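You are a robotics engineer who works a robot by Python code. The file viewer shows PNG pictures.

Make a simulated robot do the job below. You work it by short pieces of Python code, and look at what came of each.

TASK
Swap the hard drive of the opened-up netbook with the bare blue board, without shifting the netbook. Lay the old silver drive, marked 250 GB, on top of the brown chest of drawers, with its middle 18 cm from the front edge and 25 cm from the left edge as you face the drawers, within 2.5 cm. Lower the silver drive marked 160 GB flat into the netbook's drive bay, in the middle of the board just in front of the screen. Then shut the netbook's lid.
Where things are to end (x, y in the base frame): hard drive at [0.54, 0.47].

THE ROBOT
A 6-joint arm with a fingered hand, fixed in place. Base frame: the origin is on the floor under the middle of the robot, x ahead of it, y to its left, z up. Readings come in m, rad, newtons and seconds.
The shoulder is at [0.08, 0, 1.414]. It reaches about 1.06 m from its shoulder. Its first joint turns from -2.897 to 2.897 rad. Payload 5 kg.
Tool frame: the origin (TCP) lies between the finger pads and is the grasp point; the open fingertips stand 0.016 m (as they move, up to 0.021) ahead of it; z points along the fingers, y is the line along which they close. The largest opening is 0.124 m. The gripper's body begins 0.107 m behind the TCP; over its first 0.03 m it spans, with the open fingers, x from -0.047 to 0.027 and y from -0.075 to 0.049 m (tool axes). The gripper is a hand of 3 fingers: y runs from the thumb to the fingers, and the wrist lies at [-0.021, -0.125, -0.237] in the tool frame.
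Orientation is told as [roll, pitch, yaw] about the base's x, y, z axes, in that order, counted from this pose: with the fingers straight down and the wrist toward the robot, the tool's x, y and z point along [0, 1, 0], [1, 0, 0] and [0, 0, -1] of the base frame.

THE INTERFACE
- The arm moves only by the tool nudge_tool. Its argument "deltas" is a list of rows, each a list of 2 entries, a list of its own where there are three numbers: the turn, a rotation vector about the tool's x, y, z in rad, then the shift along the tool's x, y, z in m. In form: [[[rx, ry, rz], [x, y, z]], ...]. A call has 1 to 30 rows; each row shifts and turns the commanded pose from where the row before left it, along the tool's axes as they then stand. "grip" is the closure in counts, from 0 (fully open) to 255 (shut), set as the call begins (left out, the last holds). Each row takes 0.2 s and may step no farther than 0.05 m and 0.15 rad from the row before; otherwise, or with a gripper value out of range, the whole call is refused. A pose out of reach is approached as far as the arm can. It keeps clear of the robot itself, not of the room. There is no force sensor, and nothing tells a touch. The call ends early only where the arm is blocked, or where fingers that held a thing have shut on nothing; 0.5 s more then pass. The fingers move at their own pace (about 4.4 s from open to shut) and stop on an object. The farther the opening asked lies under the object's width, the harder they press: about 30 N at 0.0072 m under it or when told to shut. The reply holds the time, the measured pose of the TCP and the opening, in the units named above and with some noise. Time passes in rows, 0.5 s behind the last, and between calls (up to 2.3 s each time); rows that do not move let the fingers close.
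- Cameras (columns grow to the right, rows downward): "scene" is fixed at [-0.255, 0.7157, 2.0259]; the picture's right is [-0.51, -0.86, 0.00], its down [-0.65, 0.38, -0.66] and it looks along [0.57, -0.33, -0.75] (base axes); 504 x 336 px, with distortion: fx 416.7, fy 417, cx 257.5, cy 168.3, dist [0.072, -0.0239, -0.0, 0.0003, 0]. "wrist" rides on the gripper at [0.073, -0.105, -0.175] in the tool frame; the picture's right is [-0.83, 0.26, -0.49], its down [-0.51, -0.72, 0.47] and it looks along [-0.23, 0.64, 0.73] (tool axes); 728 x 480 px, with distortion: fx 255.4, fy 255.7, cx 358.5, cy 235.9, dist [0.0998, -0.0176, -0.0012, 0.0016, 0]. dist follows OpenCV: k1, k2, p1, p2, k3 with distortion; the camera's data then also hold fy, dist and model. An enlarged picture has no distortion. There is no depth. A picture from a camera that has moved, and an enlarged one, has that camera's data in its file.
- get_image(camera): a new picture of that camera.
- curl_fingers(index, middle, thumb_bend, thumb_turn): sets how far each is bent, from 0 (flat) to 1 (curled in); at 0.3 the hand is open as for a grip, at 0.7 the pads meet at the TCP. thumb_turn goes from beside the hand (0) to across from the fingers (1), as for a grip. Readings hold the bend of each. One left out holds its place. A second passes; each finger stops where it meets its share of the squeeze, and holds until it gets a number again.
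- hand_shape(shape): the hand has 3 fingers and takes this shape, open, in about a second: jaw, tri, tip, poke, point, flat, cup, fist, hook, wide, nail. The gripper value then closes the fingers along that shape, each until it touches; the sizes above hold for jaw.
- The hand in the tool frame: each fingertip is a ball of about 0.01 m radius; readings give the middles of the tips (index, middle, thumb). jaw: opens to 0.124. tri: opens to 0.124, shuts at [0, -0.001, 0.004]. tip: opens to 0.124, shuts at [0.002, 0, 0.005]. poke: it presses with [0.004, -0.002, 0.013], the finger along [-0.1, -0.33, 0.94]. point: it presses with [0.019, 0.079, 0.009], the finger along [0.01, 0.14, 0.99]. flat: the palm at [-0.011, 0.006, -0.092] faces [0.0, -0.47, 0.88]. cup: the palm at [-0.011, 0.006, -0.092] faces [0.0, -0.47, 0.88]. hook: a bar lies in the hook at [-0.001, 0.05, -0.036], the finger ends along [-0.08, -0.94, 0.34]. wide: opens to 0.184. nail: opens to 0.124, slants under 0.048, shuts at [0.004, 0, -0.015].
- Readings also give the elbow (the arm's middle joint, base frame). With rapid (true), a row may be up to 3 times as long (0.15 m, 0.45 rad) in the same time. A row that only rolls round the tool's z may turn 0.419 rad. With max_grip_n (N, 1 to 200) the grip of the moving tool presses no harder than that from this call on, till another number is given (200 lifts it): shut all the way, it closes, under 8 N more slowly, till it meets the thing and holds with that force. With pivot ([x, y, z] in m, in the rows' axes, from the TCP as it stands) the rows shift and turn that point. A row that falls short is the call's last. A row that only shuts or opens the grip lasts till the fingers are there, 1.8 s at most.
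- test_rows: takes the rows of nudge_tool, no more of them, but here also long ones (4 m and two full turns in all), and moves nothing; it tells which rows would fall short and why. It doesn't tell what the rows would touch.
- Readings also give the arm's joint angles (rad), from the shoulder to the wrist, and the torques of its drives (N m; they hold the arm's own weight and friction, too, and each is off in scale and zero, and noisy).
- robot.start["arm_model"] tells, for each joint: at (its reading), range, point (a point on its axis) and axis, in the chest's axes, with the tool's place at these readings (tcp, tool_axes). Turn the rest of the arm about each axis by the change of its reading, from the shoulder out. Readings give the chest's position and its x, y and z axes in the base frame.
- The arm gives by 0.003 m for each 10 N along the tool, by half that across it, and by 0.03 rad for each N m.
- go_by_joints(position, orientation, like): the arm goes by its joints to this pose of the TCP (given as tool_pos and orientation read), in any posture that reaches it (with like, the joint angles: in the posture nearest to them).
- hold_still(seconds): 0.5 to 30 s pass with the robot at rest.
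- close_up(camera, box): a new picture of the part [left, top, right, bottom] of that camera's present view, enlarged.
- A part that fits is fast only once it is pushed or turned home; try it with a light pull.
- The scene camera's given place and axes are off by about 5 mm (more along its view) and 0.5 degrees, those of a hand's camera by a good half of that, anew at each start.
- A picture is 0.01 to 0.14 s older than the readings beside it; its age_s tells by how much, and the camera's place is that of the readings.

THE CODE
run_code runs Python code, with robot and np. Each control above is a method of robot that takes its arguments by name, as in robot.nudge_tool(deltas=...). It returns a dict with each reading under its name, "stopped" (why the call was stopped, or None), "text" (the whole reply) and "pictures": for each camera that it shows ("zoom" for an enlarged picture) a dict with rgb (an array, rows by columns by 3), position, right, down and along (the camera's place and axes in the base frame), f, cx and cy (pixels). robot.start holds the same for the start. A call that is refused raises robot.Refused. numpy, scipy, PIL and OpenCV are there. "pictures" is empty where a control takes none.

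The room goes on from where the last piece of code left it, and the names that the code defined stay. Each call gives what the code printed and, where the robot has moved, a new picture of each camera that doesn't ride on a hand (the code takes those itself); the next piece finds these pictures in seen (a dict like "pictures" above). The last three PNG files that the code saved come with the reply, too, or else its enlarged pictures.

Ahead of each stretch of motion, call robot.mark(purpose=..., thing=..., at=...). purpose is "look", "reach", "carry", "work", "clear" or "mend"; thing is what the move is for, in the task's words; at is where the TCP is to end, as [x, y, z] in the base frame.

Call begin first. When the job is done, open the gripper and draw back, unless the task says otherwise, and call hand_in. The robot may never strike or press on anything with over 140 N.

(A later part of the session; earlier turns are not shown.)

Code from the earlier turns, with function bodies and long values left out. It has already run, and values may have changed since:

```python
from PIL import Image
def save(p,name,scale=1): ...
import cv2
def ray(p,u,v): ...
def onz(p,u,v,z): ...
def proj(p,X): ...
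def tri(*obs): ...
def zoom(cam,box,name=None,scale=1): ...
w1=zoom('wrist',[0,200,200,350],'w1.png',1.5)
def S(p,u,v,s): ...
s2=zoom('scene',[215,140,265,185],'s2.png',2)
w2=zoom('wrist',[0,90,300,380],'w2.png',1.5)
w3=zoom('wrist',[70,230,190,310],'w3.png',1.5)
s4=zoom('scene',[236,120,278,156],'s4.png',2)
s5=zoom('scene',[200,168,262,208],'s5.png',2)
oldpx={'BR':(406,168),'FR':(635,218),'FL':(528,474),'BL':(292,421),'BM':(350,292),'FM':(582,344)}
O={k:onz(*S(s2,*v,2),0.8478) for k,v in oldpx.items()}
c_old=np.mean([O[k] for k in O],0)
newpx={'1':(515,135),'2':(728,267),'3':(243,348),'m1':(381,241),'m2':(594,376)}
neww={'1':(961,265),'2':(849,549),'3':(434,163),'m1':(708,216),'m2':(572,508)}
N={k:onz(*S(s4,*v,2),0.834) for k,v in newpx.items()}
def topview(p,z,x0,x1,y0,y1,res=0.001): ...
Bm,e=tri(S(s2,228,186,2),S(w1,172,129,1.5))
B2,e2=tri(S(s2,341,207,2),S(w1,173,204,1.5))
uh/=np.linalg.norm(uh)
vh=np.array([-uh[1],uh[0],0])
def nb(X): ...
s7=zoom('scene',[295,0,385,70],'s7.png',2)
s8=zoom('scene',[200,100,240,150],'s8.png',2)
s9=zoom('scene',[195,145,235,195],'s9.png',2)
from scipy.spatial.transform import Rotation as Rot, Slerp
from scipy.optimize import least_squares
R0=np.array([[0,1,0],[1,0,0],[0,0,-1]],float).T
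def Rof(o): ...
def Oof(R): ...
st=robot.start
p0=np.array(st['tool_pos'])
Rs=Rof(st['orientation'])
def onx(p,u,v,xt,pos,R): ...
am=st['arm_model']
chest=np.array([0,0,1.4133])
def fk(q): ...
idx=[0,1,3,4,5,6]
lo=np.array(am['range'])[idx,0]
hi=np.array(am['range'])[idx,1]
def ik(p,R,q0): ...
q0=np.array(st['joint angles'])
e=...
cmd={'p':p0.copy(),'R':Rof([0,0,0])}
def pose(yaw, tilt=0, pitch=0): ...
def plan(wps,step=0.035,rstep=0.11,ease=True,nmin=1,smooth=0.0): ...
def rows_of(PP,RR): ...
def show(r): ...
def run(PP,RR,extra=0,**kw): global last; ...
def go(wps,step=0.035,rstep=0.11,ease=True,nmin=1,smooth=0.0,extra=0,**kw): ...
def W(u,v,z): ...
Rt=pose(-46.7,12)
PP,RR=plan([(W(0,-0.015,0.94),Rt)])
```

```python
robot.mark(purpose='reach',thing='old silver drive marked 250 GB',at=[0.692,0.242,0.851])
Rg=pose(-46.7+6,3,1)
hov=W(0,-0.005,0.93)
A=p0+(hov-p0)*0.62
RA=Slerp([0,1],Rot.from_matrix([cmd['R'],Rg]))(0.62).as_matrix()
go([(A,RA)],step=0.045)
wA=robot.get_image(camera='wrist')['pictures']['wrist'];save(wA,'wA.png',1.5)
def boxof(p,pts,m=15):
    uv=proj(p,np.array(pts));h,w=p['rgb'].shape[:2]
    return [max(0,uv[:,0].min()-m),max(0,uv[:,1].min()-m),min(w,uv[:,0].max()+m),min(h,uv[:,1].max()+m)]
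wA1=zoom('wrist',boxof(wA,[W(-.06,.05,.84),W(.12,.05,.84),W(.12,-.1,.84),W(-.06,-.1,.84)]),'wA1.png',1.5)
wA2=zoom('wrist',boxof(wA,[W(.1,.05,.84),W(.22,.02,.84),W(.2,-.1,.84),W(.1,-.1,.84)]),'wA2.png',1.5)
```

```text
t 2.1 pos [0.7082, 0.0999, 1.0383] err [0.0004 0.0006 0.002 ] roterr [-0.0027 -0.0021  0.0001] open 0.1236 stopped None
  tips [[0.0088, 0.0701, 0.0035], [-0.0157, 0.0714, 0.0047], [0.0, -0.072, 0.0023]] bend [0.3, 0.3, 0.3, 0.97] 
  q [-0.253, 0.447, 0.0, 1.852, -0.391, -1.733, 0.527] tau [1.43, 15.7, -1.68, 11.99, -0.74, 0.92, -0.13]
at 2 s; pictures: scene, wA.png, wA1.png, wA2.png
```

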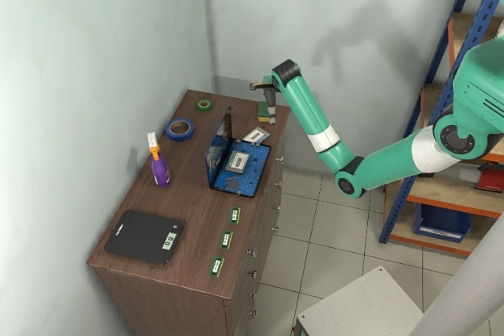

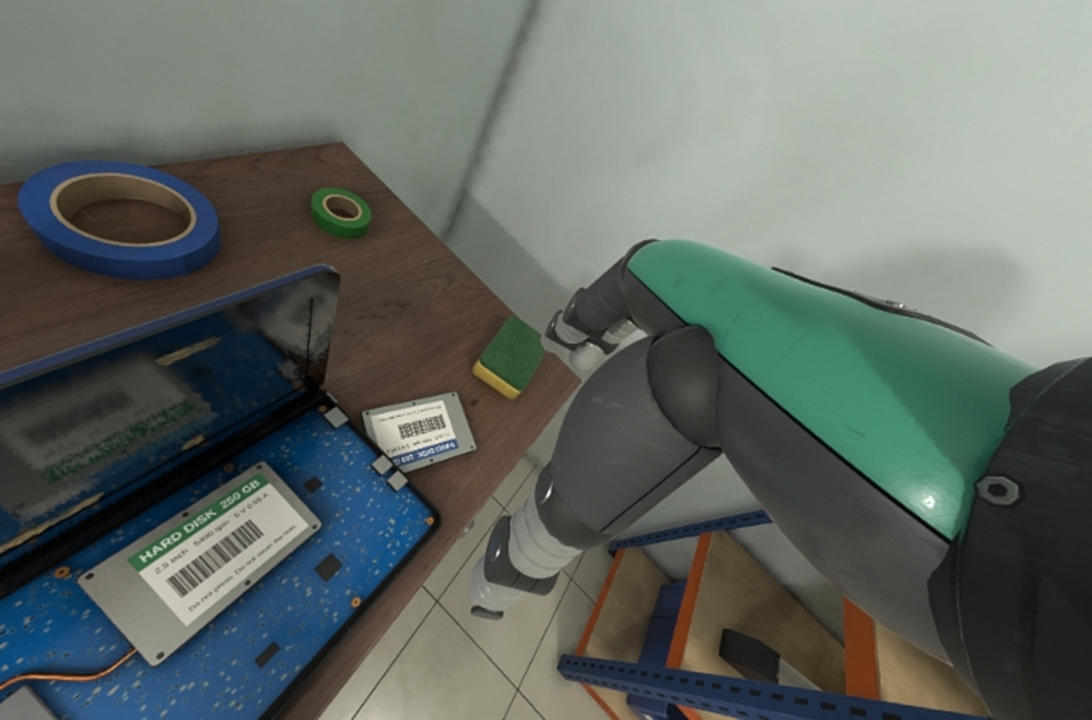

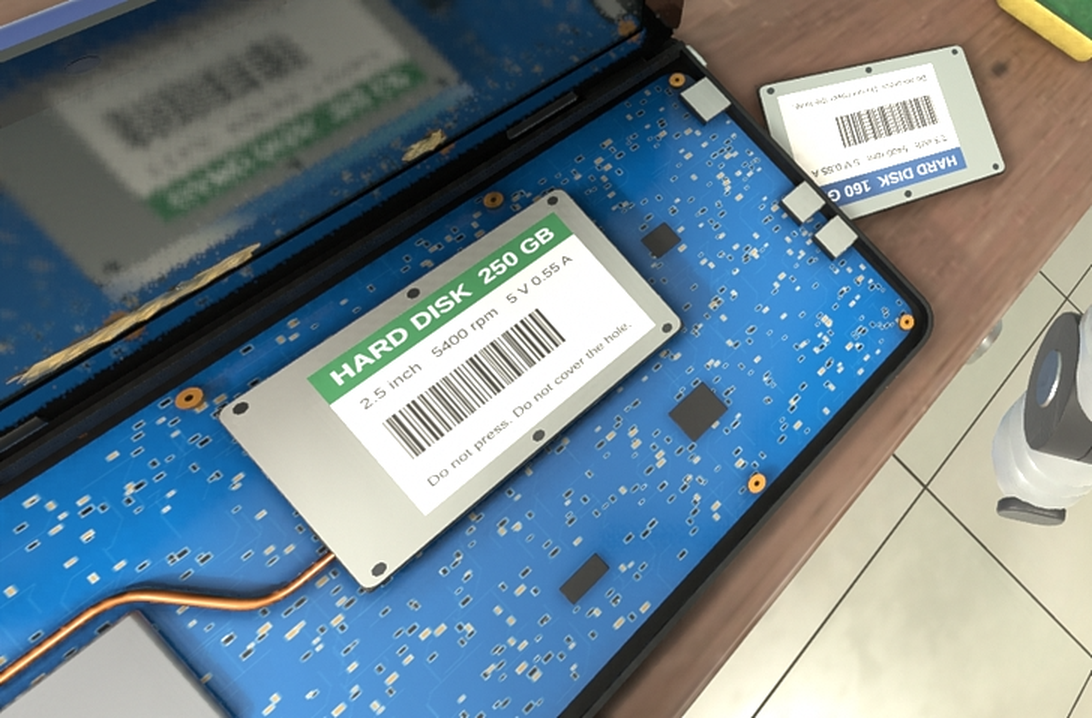

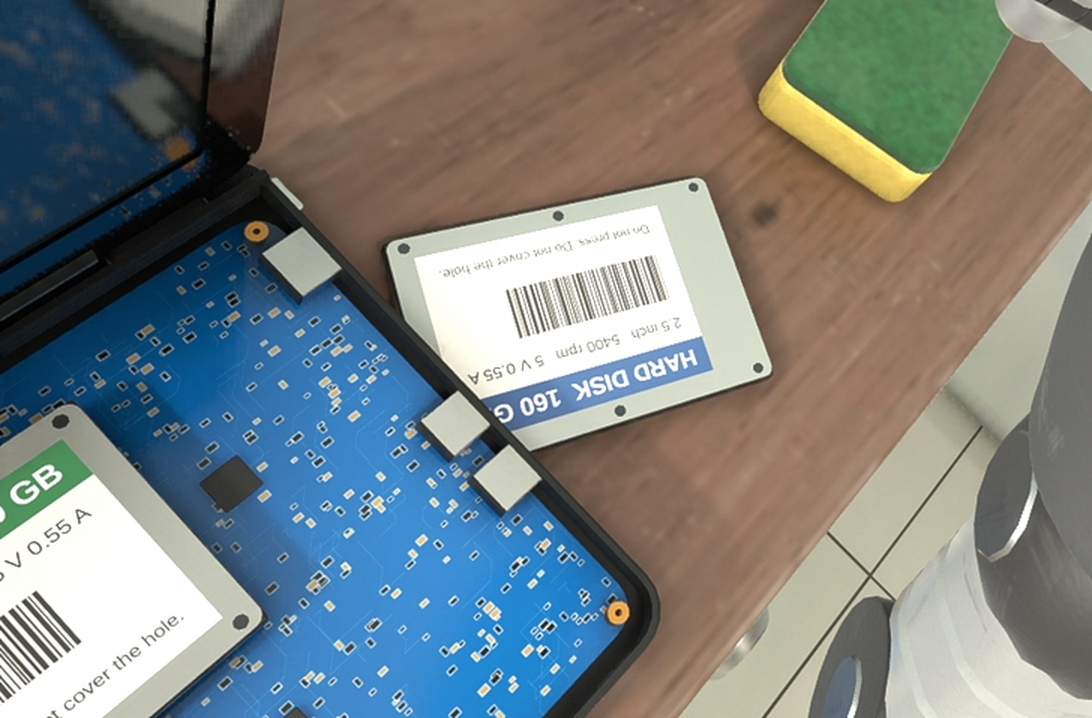

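```python
rA=last
go([(hov,Rg)],step=0.045)
rB=robot.get_image(camera='wrist');wB=rB['pictures']['wrist'];save(wB,'wB.png',1.5)
print(rB['text'])
wB1=zoom('wrist',boxof(wB,[W(-.07,.05,.84),W(.12,.05,.84),W(.12,-.1,.84),W(-.07,-.1,.84),W(.22,0,.84)]),'wB1.png',1.5)
sB=zoom('scene',[180,80,300,200],'sB.png',2)
```

```text
t 3.8 pos [0.6917, 0.2416, 0.9307] err [-0.0007 -0.0003  0.0007] roterr [-0.0036  0.0016  0.0005] open 0.1237 stopped None
  tips [[0.0088, 0.0701, 0.0035], [-0.0157, 0.0714, 0.0047], [0.0, -0.072, 0.0023]] bend [0.3, 0.3, 0.3, 0.97] 
  q [-0.55, 0.463, 0.0, 1.501, -0.616, -1.66, 1.127] tau [1.17, 16.51, -1.81, 14.12, -1.56, 0.69, -0.08]
taken
at 4 s; pictures: scene, wB.png, wB1.png, sB.png
```

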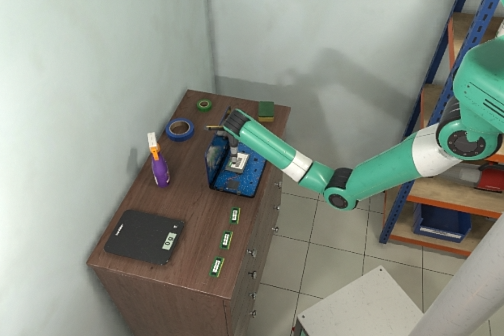

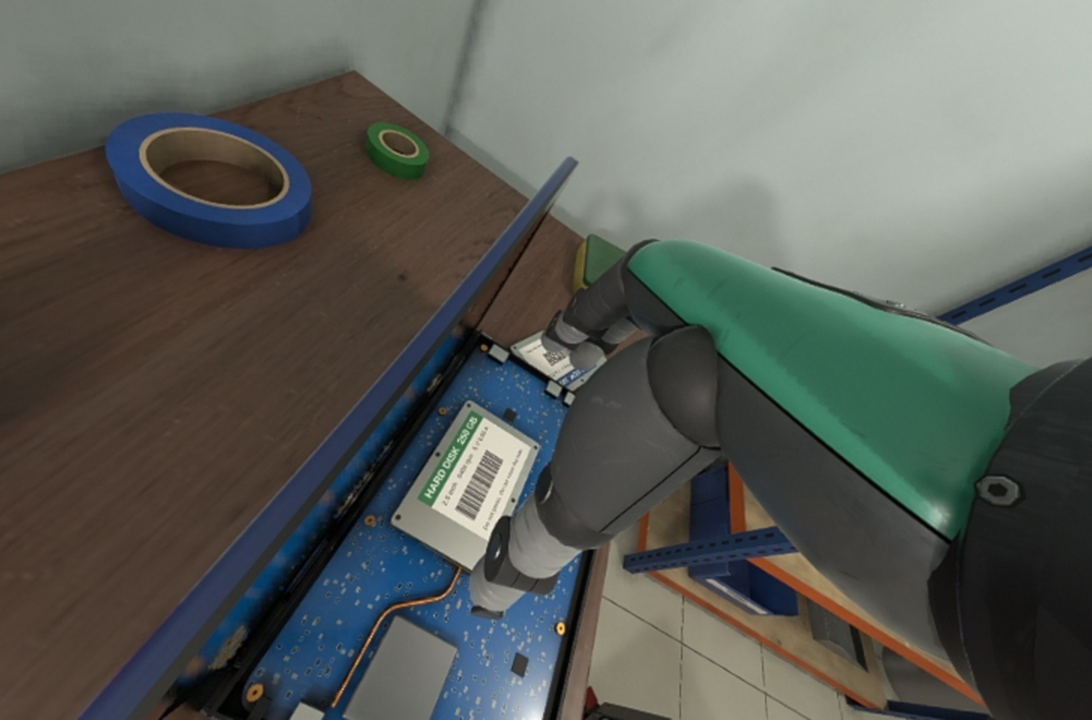

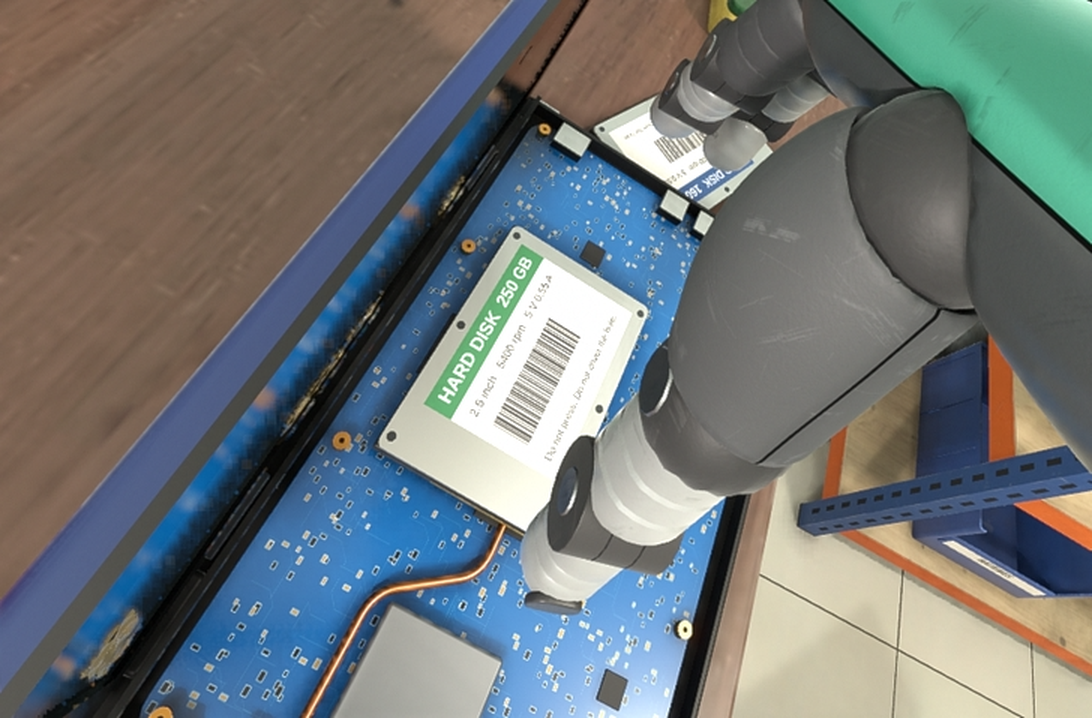

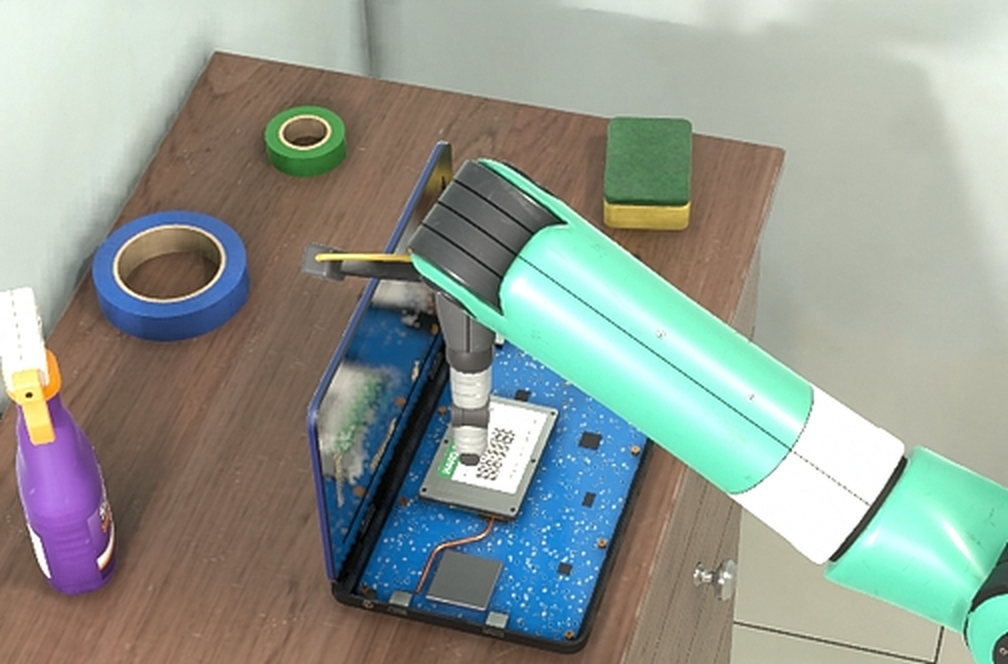

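```python
obs=[]  # (view id, pic, name, u, v, weight)
def add(view,p,s,d,sig=0.6):
    for k,uv in d.items(): obs.append((view,p,k,(uv[0]+.5)/s-.5,(uv[1]+.5)/s-.5,sig))
add('S',s2,2,{'o'+k:v for k,v in oldpx.items()})
add('S',s2,2,{'sB2':(341,207),'sF2':(853,315),'sB3':(236,449),'sBR':(426,12),'sFR':(926,114),'sF3':(765,563)})
add('S',s4,2,{'n'+k:v for k,v in newpx.items()});add('S',s4,2,{'sBR':(93,384),'sFR':(718,510)});add('S',s4,2,{'knot':(627,127)},2)
add('S',s5,2,{'sBL':(242,305),'sFL':(842,439),'sB3':(356,46),'sF3':(938,172),'oBL':(417,16),'oFL':(677,75),'chipL':(829,247)})
add('S',sB,2,{'cBR':(216,52),'cFR':(784,149)},1.5)
add('0',w1,1.5,{'oBR':(220,229),'oFR':(221,413),'sBR':(484,171),'sFR':(524,550),'sF2':(178,631),'sB2':(173,204)});add('0',w1,1.5,{'knot':(942,332)},2)
add('0',w3,1.5,{'n'+k:v for k,v in neww.items()});add('0',w3,1.5,{'sBR':(212,50)})
add('0',w2,1.5,{'cBR':(572,88),'cFR':(707,490)},1.5)
add('A',wA1,1.5,{'oBR':(552,201),'oFR':(667,328),'oFL':(379,569),'oBL':(240,408),'oBM':(413,293),'oFM':(539,435),'sBR':(677,79),'sFR':(906,322),'sF2':(757,483),'sB2':(492,200),'sB3':(189,398)})
add('A',wA2,1.5,{'n1':(693,187),'n2':(758,368),'n3':(404,248),'nm1':(558,216),'nm2':(620,411),'sBR':(256,231),'sFR':(618,612),'oBR':(60,421),'oFR':(241,621)});add('A',wA2,1.5,{'knot':(764,213)},2)
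add('A',wA,1.5,{'cBR':(343,142)},1)
add('B',wB1,1.5,{'oBR':(516,236),'oFR':(641,313),'oBL':(391,436),'oBM':(460,325),'oFM':(599,408),'sBR':(544,129),'sB2':(468,245),'sB3':(341,440),'sF3':(684,629),'n3':(601,130),'nm2':(727,190),'chipL':(612,688)})
add('B',wB,1.5,{'sBL':(254,692),'cBR':(354,70)},1)
def corr(p,dt,dr,dt2=np.zeros(3),dr2=np.zeros(3)):
    M=np.stack([p['right'],p['down'],p['along']],1);U,_,Vt=np.linalg.svd(M);M=U@Vt
    M2=M@Rot.from_rotvec(dr+dr2).as_matrix();q=dict(p)
    q['position']=np.array(p['position'])+M@(dt+dt2);q['right'],q['down'],q['along']=M2.T;return q
def BA(verbose=True):
    global cal,PT
    names=sorted({o[2] for o in obs if len({x[0] for x in obs if x[2]==o[2]})>1});views=sorted({o[0] for o in obs}-{'S'})
    X0=[tri(*[(o[1],o[3],o[4]) for o in obs if o[2]==n])[0] for n in names]
    groups={}
    for o in obs:
        if o[2] in names: groups.setdefault((o[0],id(o[1])),[]).append(o)
    nv=len(views)
    def f(x):
        res=[x[0:3]/[.005,.005,.008],x[3:6]/.009,x[6:9]/[.003,.003,.004],x[9:12]/.005]
        V=x[12:12+6*nv].reshape(-1,6);res.append((V/([.0004]*3+[.0012]*3)).ravel());X=x[12+6*nv:].reshape(-1,3)
        for (v,_),g in groups.items():
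            p=corr(g[0][1],x[0:3],x[3:6]) if v=='S' else corr(g[0][1],x[6:9],x[9:12],V[views.index(v),:3],V[views.index(v),3:])
            uv=proj(p,X[[names.index(o[2]) for o in g]]);res.append(((uv-[[o[3],o[4]] for o in g])/np.array([o[5] for o in g])[:,None]).ravel())
        return np.concatenate(res)
    s=least_squares(f,np.r_[np.zeros(12+6*nv),np.ravel(X0)],x_scale=0.001,loss='soft_l1',f_scale=2)
    cal=s.x[:12];PT=dict(zip(names,s.x[12+6*nv:].reshape(-1,3)));sd=np.sqrt(np.diag(np.linalg.inv(s.jac.T@s.jac)))
    print('rms',np.sqrt(np.mean(s.fun**2)),'max',abs(s.fun).max(),'\ncal',cal,'\nsd',sd[:12]);print(dict(zip(views,s.x[12:12+6*nv].reshape(-1,6))))
    if verbose:
        for i,n in enumerate(names): print(n,PT[n],nb(PT[n]),sd[12+6*nv+3*i:][:3])
def cs(p): return corr(p,cal[0:3],cal[3:6])
def cw(p): return corr(p,cal[6:9],cal[9:12])
BA()
```

```text
rms 0.35204869586288196 max 1.1785981393748557 
cal [-0.0008  0.     -0.0013 -0.0033 -0.0013 -0.0021 -0.001  -0.0004 -0.0002
  0.0036 -0.0031  0.0011] 
sd [0.0041 0.0041 0.0056 0.003  0.0026 0.0042 0.0021 0.0024 0.0031 0.0033
 0.0023 0.0032]
{'0': array([ 0.0001, -0.0001, -0.    ,  0.0007, -0.0002,  0.0001]), 'A': array([-0.0001,  0.0004,  0.    , -0.0013, -0.0002, -0.0004]), 'B': array([ 0.    , -0.0002,  0.    ,  0.0007,  0.0002,  0.0003])}
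cBR [1.214  0.2257 0.8227] [0.3696 0.3634 0.8227] [0.004  0.002  0.0052]
cFR [ 0.8736 -0.111   0.8232] [ 0.381  -0.1153  0.8232] [0.004  0.0029 0.0068]
chipL [0.5873 0.2518 0.8317] [-0.0793 -0.0747  0.8317] [0.0024 0.0024 0.0036]
knot [0.8274 0.0542 0.8222] [ 0.2291 -0.0356  0.8222] [0.0023 0.0021 0.0043]
n1 [0.8313 0.0809 0.8289] [ 0.2124 -0.0144  0.8289] [0.002 0.002 0.004]
n2 [0.7713 0.0614 0.8287] [ 0.1855 -0.0714  0.8287] [0.0021 0.0021 0.0039]
n3 [0.8035 0.1665 0.8289] [0.131  0.0241 0.8289] [0.002  0.002  0.0039]
nm1 [0.8174 0.1237 0.8287] [0.1718 0.0048 0.8287] [0.002  0.002  0.0039]
nm2 [0.7574 0.1042 0.8286] [ 0.1448 -0.0522  0.8286] [0.0021 0.0021 0.0039]
oBL [0.6874 0.304  0.8419] [-0.0487  0.0339  0.8419] [0.0022 0.0022 0.0037]
oBM [0.7181 0.2711 0.8428] [-0.0037  0.0337  0.8428] [0.0021 0.0021 0.0038]
oBR [0.7488 0.2383 0.8437] [0.0413 0.0335 0.8437] [0.002  0.0021 0.0038]
oFL [0.6414 0.2609 0.8422] [-0.0488 -0.0291  0.8422] [0.0023 0.0023 0.0036]
oFM [0.6722 0.228  0.8429] [-0.0037 -0.0293  0.8429] [0.0022 0.0022 0.0037]
oFR [0.7028 0.1951 0.8442] [ 0.0412 -0.0296  0.8442] [0.0021 0.0022 0.0037]
sB2 [0.7513 0.2569 0.8365] [0.0295 0.0481 0.8365] [0.002  0.0021 0.0038]
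sB3 [0.6921 0.318  0.8346] [-0.0556  0.047   0.8346] [0.0021 0.0022 0.0037]
sBL [0.6381 0.3743 0.8331] [-0.1336  0.0463  0.8331] [0.0023 0.0023 0.0037]
sBR [0.8017 0.2042 0.8384] [0.1023 0.0486 0.8384] [0.002  0.002  0.0039]
sF2 [0.6503 0.1599 0.8371] [ 0.0307 -0.0919  0.8371] [0.0023 0.0023 0.0037]
sF3 [0.5914 0.2208 0.8349] [-0.0539 -0.093   0.8349] [0.0024 0.0023 0.0036]
sFR [0.701  0.1071 0.8386] [ 0.1039 -0.0913  0.8386] [0.0022 0.0022 0.0038]
at 4 s; pictures: none, as the robot has not moved
```

```python
pB=np.array(last['tool_pos']);RB=Rof(last['orientation'])
tips=[pB+RB@np.array(t) for t in last['fingertips']]
def sph(p,c,r):
    d=c-p['position'];L=np.linalg.norm(d);d/=L;a=np.cross(d,[0,0,1.]);a/=np.linalg.norm(a);b=np.cross(d,a)
    t=np.linspace(0,2*np.pi,40);rr=r*L/np.sqrt(L*L-r*r)
    return c+rr*(np.outer(np.cos(t),a)+np.outer(np.sin(t),b))
def overlay(p,curves,name,s=1.5,dots=True):
    im=cv2.resize(p['rgb'],None,fx=s,fy=s,interpolation=cv2.INTER_CUBIC)
    for c in curves:
        uv=(proj(p,np.array(c))+.5)*s-.5
        if dots:
            for q in uv: cv2.circle(im,(int(round(q[0])),int(round(q[1]))),1,(255,0,0),-1)
        else: cv2.polylines(im,[np.round(uv).astype(np.int32)],False,(255,0,0),1)
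    Image.fromarray(im).save(name)
f1=zoom('wrist',[340,195,430,255]);f2=zoom('wrist',[290,345,390,420])
overlay(cw(f1),[sph(cw(f1),t,0.01) for t in tips[:2]],'f1.png')
overlay(cw(f2),[sph(cw(f2),tips[2],0.01)],'f2.png')
overlay(cs(s7),[sph(cs(s7),p0+Rs@np.array(t),0.01) for t in st['fingertips']],'f3.png',2)
```

```text
at 4 s; pictures: f1.png, f2.png, f3.png
```

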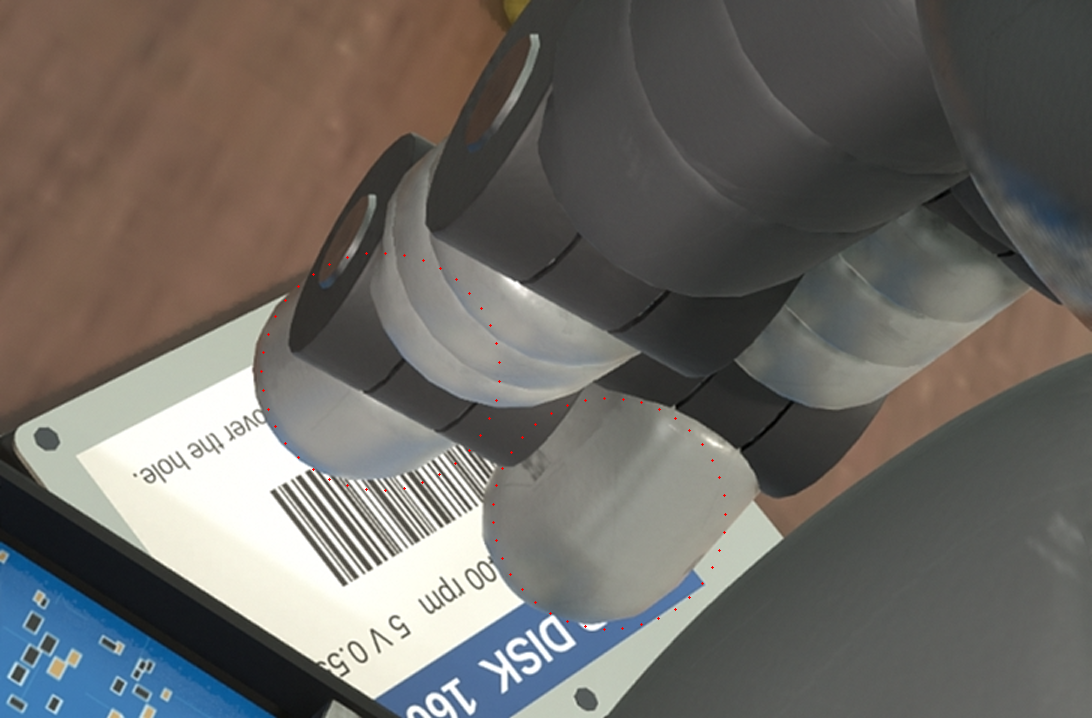

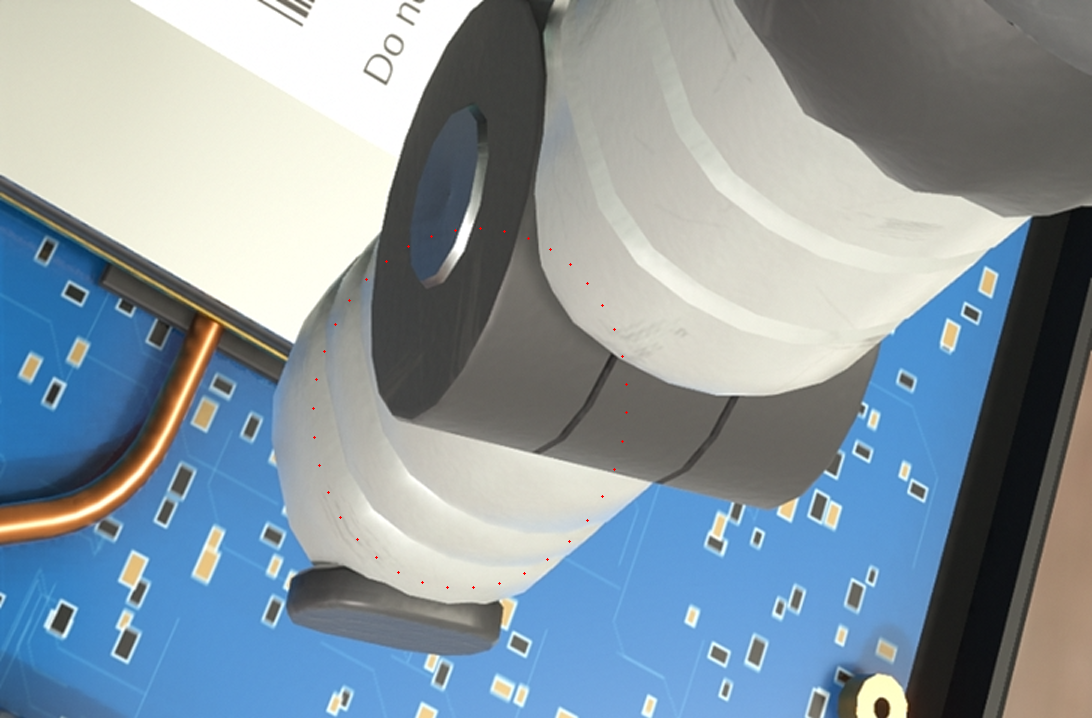

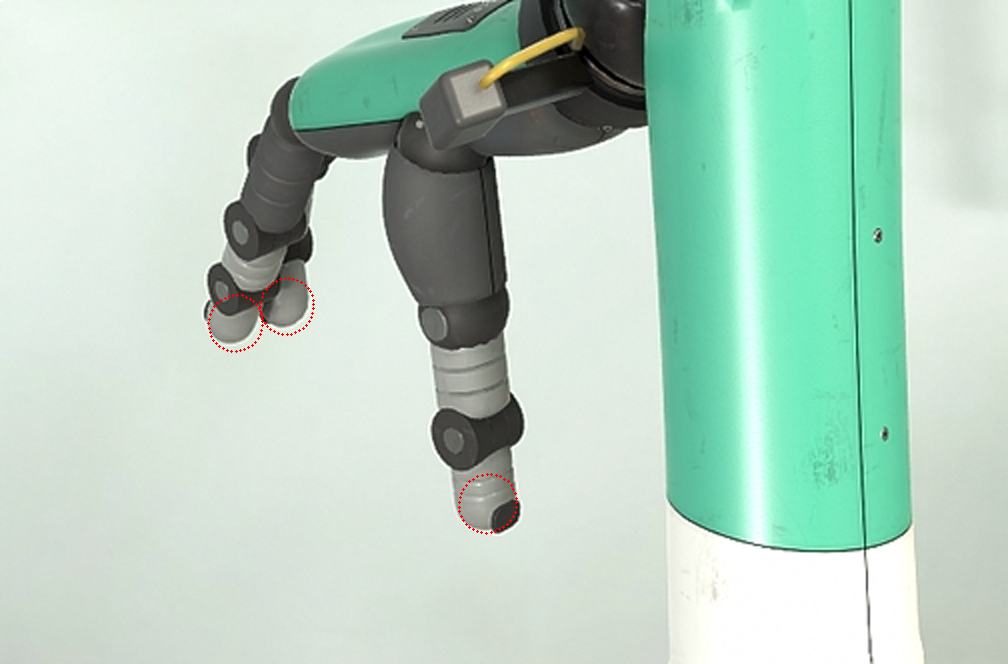

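```python
c_old=np.mean([PT['o'+k] for k in oldpx],0)
uh=PT['oBR']-PT['oBL']+PT['oFR']-PT['oFL'];uh[2]=0;uh/=np.linalg.norm(uh);vh=np.array([-uh[1],uh[0],0]);yaw0=np.degrees(np.arctan2(uh[1],uh[0]));print(c_old,yaw0)
PT0=dict(PT)
def plane(p,a,b,s):
    o,d1=ray(*S(p,*a,s));_,d2=ray(*S(p,*b,s));n=np.cross(d1,d2);return o,n/np.linalg.norm(n)
def hit(pl,p,uv,s):
    o,d=ray(*S(p,*uv,s));return o+d*((pl[0]-o)@pl[1])/(d@pl[1])
pl=plane(cw(wA),(0,391),(328,271),1.5)
e1=hit(pl,cw(wB1),(12,718),1.5);e2=hit(pl,cw(wB1),(562,0),1.5);print(nb(e1),nb(e2))
pl=plane(cw(wA),(0,372),(318,265),1.5)
print(nb(hit(pl,cw(wB1),(0,600),1.5)),nb(hit(pl,cw(wB1),(510,0),1.5)))
cr,cd,ca=np.array([-0.83,0.26,-0.49]),np.array([-0.51,-0.72,0.47]),np.array([-0.23,0.64,0.73])
camc=[np.array([0.073,-0.105,-0.175])+0.013*(a*cr+b*cd) for a in(-1,1) for b in(-1,1)]
for sk,tl,pt,dv in [(6,3,1,-.005),(8,3,1,-.005),(10,2,1,-.005),(10,0,0,-.006)]:
    R=pose(yaw0+sk,tl,pt);p=W(0,dv,0.850)
    print(sk,tl,[nb(p+R@c) for c in camc]);print('   tips',[nb(p+R@np.array(t)) for t in last['fingertips']])
```

```text
[0.6951 0.2496 0.843 ] -46.962014096282275
[-0.1228  0.0539  1.0124] [-0.0105  0.0554  1.0162]
[-0.1166  0.061   1.0139] [-0.0169  0.0629  1.0148]
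6 3 [array([-0.11  ,  0.0651,  1.0275]), array([-0.1271,  0.0507,  1.0143]), array([-0.1012,  0.0437,  1.0392]), array([-0.1183,  0.0293,  1.026 ])]
   tips [array([0.0688, 0.0112, 0.8482]), array([ 0.0727, -0.0129,  0.8457]), array([-0.0716, -0.0123,  0.8464])]
8 3 [array([-0.1124,  0.0612,  1.0275]), array([-0.1289,  0.0462,  1.0143]), array([-0.1028,  0.0402,  1.0392]), array([-0.1194,  0.0251,  1.026 ])]
   tips [array([0.0682, 0.0136, 0.8482]), array([ 0.0729, -0.0104,  0.8457]), array([-0.0713, -0.0148,  0.8464])]
10 2 [array([-0.1151,  0.0603,  1.026 ]), array([-0.1311,  0.0445,  1.013 ]), array([-0.1049,  0.0398,  1.0381]), array([-0.1209,  0.0239,  1.0251])]
   tips [array([0.0675, 0.0159, 0.848 ]), array([ 0.0731, -0.0079,  0.846 ]), array([-0.0709, -0.0174,  0.8464])]
10 0 [array([-0.1132,  0.0659,  1.0247]), array([-0.1293,  0.0495,  1.0125]), array([-0.1028,  0.0458,  1.0375]), array([-0.1189,  0.0295,  1.0253])]
   tips [array([0.0675, 0.0148, 0.8465]), array([ 0.073 , -0.0091,  0.8453]), array([-0.0709, -0.0185,  0.8477])]
at 4 s; pictures: none, as the robot has not moved
```

```python
Rg=pose(yaw0+10,2,1.5)
go([(W(0.0005,-0.006,0.885),Rg),(W(0.0005,-0.006,0.856),Rg)],step=0.025,grip=16,extra=1)
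def tipsW(r=None):
    r=r or last;return [np.array(r['tool_pos'])+Rof(r['orientation'])@np.array(t) for t in r['fingertips']]
print([nb(t) for t in tipsW()])
wC=robot.get_image(camera='wrist')['pictures']['wrist'];save(wC,'wC.png',1.5)
wC1=zoom('wrist',[220,180,450,430],'wC1.png',1.5)
sC=zoom('scene',[195,130,275,200],'sC.png',2)
```

```text
t 5.3 pos [0.6898, 0.245, 0.8564] err [-0.0013 -0.0001  0.0004] roterr [ 0.0003 -0.0018 -0.003 ] open 0.1145 stopped None
  tips [[0.0087, 0.068, 0.0049], [-0.0168, 0.0679, 0.0044], [-0.0002, -0.0693, 0.003]] bend [0.32, 0.32, 0.34, 0.98] 
  q [-0.552, 0.417, 0.0, 1.37, -0.607, -1.489, 1.164] tau [0.7, 15.82, -1.81, 13.74, -1.91, 0.57, -0.08]
[array([0.0652, 0.0137, 0.8536]), array([ 0.0696, -0.0114,  0.8532]), array([-0.0684, -0.0192,  0.8516])]
at 5 s; pictures: scene, wC.png, wC1.png, sC.png
```

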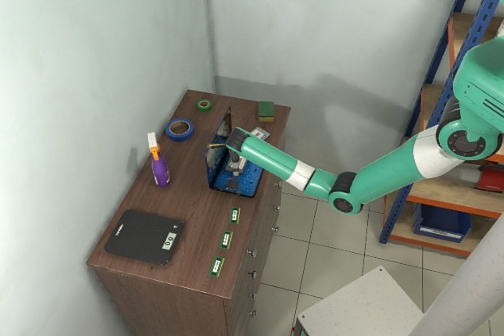

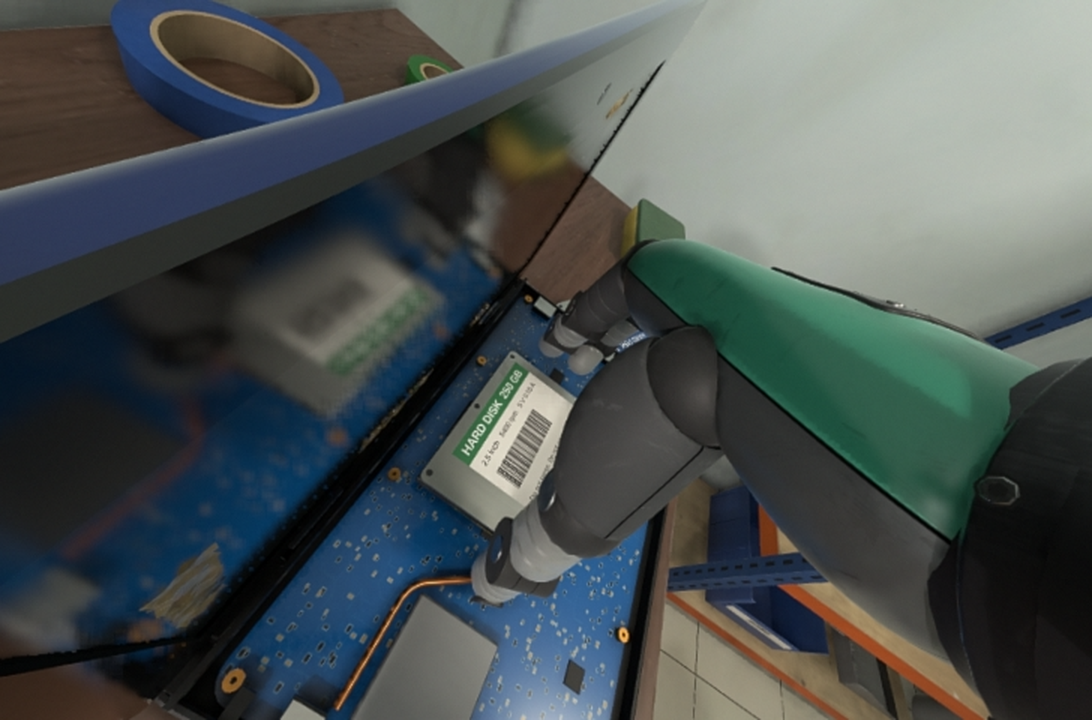

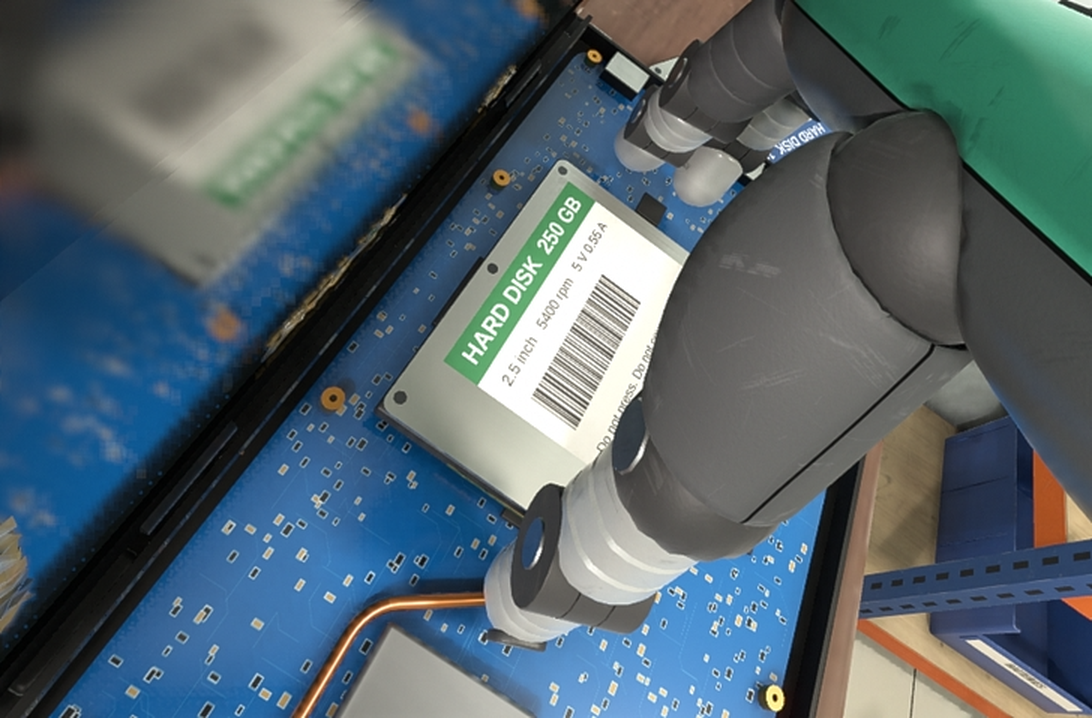

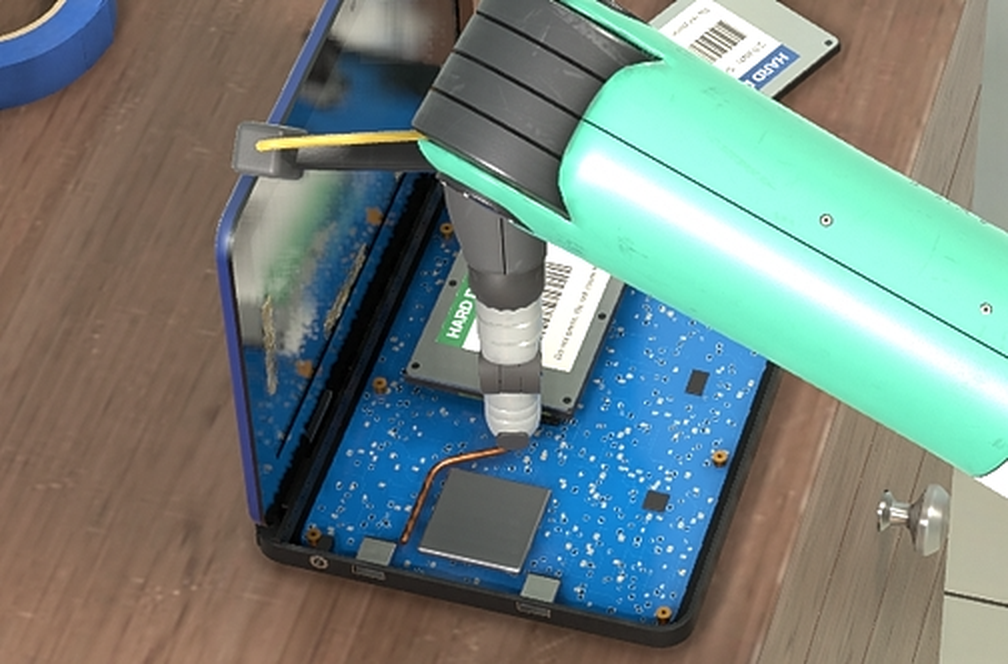

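```python
add('C',wC1,1.5,{'oBR':(563,170),'oBL':(400,398),'oBM':(492,268),'sBR':(594,56),'sB2':(501,178),'sB3':(332,398),'sF3':(771,697),'n3':(660,69)})
add('C',wC,1.5,{'sBL':(233,681),'chipL':(574,676),'cBR':(397,8)},1)
BA()
pl=plane(cw(wA),(0,391),(328,271),1.5)
print(nb(hit(pl,cw(wC),(0,342),1.5)),nb(hit(pl,cw(wC),(400,165),1.5)))
```

```text
rms 0.4382500785377906 max 1.8211978054078297 
cal [-0.0006 -0.0008 -0.0007 -0.0043 -0.0007 -0.0035 -0.0002 -0.0008  0.0014
  0.0003 -0.0048 -0.0008] 
sd [0.0041 0.0039 0.0051 0.0027 0.0025 0.0038 0.0021 0.0023 0.0031 0.003
 0.0021 0.0029]
{'0': array([ 0.    , -0.0002, -0.0001,  0.0014, -0.0003,  0.0002]), 'A': array([-0.0001,  0.0005, -0.0001, -0.0012, -0.0002, -0.0007]), 'B': array([ 0.0001,  0.    , -0.0002,  0.0004,  0.0004,  0.0003]), 'C': array([-0.0001, -0.0003,  0.0004, -0.0004, -0.0002,  0.0001])}
cBR [1.2129 0.2252 0.8204] [0.3712 0.3618 0.8204] [0.0036 0.0019 0.0045]
cFR [ 0.8729 -0.1118  0.8221] [ 0.3855 -0.1166  0.8221] [0.0039 0.0028 0.0065]
chipL [0.5864 0.2508 0.8308] [-0.0751 -0.0786  0.8308] [0.0022 0.0023 0.0034]
knot [0.8267 0.0534 0.8209] [ 0.2332 -0.0377  0.8209] [0.0022 0.002  0.004 ]
n1 [0.8307 0.08   0.8276] [ 0.2164 -0.0166  0.8276] [0.0019 0.0019 0.0037]
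n2 [0.7707 0.0605 0.8275] [ 0.1898 -0.0738  0.8275] [0.002  0.002  0.0036]
n3 [0.8027 0.1656 0.8278] [0.1348 0.0213 0.8278] [0.0019 0.0019 0.0036]
nm1 [0.8167 0.1228 0.8274] [0.1757 0.0024 0.8274] [0.0019 0.0019 0.0036]
nm2 [0.7568 0.1033 0.8274] [ 0.149  -0.0548  0.8274] [0.002  0.002  0.0036]
oBL [0.6865 0.3031 0.8408] [-0.045   0.0302  0.8408] [0.002  0.0021 0.0035]
oBM [0.7174 0.2702 0.8416] [0.0001 0.0304 0.8416] [0.002  0.002  0.0035]
oBR [0.7481 0.2373 0.8426] [0.0451 0.0304 0.8426] [0.0019 0.002  0.0035]
oFL [0.6406 0.2599 0.8411] [-0.0448 -0.0328  0.8411] [0.0021 0.0022 0.0034]
oFM [0.6715 0.227  0.8418] [ 0.0004 -0.0326  0.8418] [0.0021 0.0021 0.0035]
oFR [0.7021 0.1941 0.843 ] [ 0.0453 -0.0327  0.843 ] [0.002  0.0021 0.0035]
sB2 [0.7505 0.256  0.8352] [0.0331 0.0449 0.8352] [0.0019 0.002  0.0035]
sB3 [0.6913 0.3171 0.8334] [-0.052   0.0434  0.8334] [0.002  0.0021 0.0035]
sBL [0.637  0.3734 0.8323] [-0.1301  0.0421  0.8323] [0.0021 0.0022 0.0035]
sBR [0.801  0.2034 0.837 ] [0.106  0.0459 0.837 ] [0.0019 0.0019 0.0036]
sF2 [0.6496 0.1589 0.8361] [ 0.0352 -0.0951  0.8361] [0.0021 0.0022 0.0035]
sF3 [0.5907 0.2198 0.8338] [-0.0495 -0.0966  0.8338] [0.0022 0.0022 0.0034]
sFR [0.7003 0.1061 0.8375] [ 0.1084 -0.0941  0.8375] [0.0021 0.0021 0.0035]
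[-0.1161  0.0524  1.0134] [-0.0924  0.0543  1.0117]
at 5 s; pictures: none, as the robot has not moved
```

```python
go([(W(0.001,-0.007,0.8485),Rg)],step=0.004,ease=False)
print([nb(t) for t in tipsW()])
wD1=zoom('wrist',[220,180,450,430],'wD1.png',1.5)
sD=zoom('scene',[220,150,256,180],'sD.png',2)
```

```text
t 6.0 pos [0.6893, 0.2435, 0.8494] err [-0.0014 -0.0005  0.0009] roterr [ 0.0003 -0.0018 -0.003 ] open 0.1145 stopped None
  tips [[0.0087, 0.068, 0.0049], [-0.0168, 0.0679, 0.0044], [-0.0002, -0.0693, 0.003]] bend [0.32, 0.32, 0.34, 0.98] 
  q [-0.548, 0.414, 0.0, 1.353, -0.607, -1.473, 1.173] tau [0.83, 15.04, -1.4, 14.14, -1.8, 0.51, -0.06]
[array([0.066 , 0.0123, 0.8466]), array([ 0.0703, -0.0128,  0.8462]), array([-0.0676, -0.0206,  0.8446])]
at 6 s; pictures: scene, wD1.png, sD.png
```

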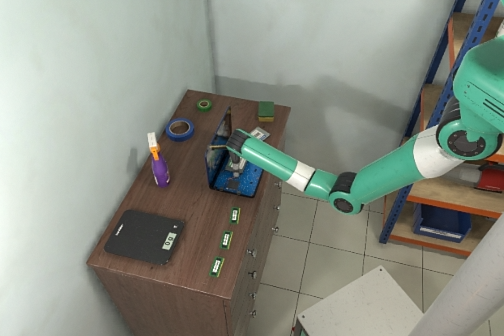

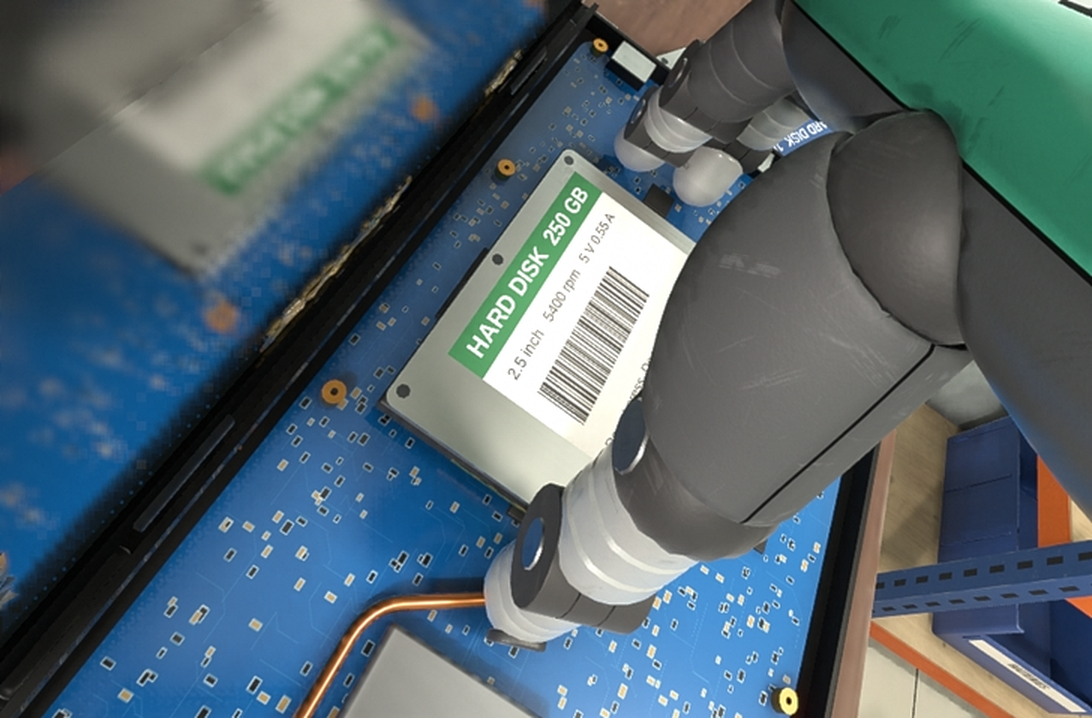

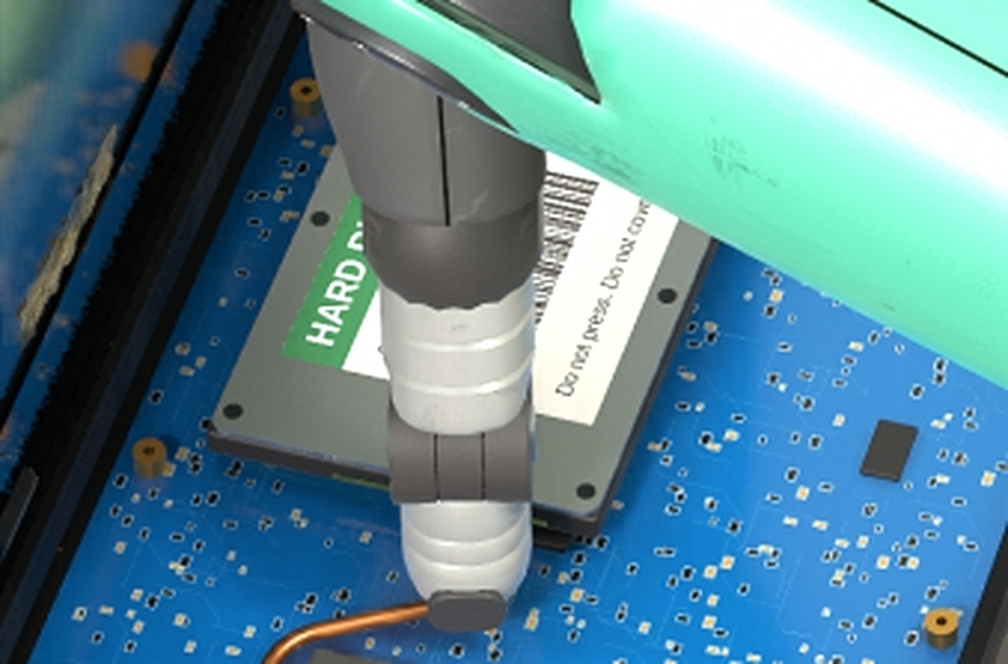

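```python
go([(W(0.001,-0.007,0.846),Rg)],step=0.004,ease=False,grip=28,max_grip_n=12,extra=1)
print([nb(t) for t in tipsW()])
wD1=zoom('wrist',[220,180,450,430],'wD1.png',1.5)
sD=zoom('scene',[220,150,256,180],'sD.png',2)
```

```text
t 6.9 pos [0.6893, 0.244, 0.8489] err [-0.0014 -0.      0.0029] roterr [ 0.0083  0.0021 -0.0027] open 0.1098 stopped None
  tips [[0.0084, 0.0624, 0.0063], [-0.0155, 0.0635, 0.0053], [-0.0002, -0.0613, 0.0036]] bend [0.34, 0.35, 0.35, 0.98] 
  q [-0.546, 0.415, 0.0, 1.351, -0.6, -1.473, 1.173] tau [0.25, 14.32, -2.36, 12.04, -1.18, 0.35, -0.09]
[array([0.0601, 0.0114, 0.844 ]), array([ 0.0654, -0.0119,  0.8442]), array([-0.0602, -0.0189,  0.8442])]
at 7 s; pictures: scene, wD1.png, sD.png
```

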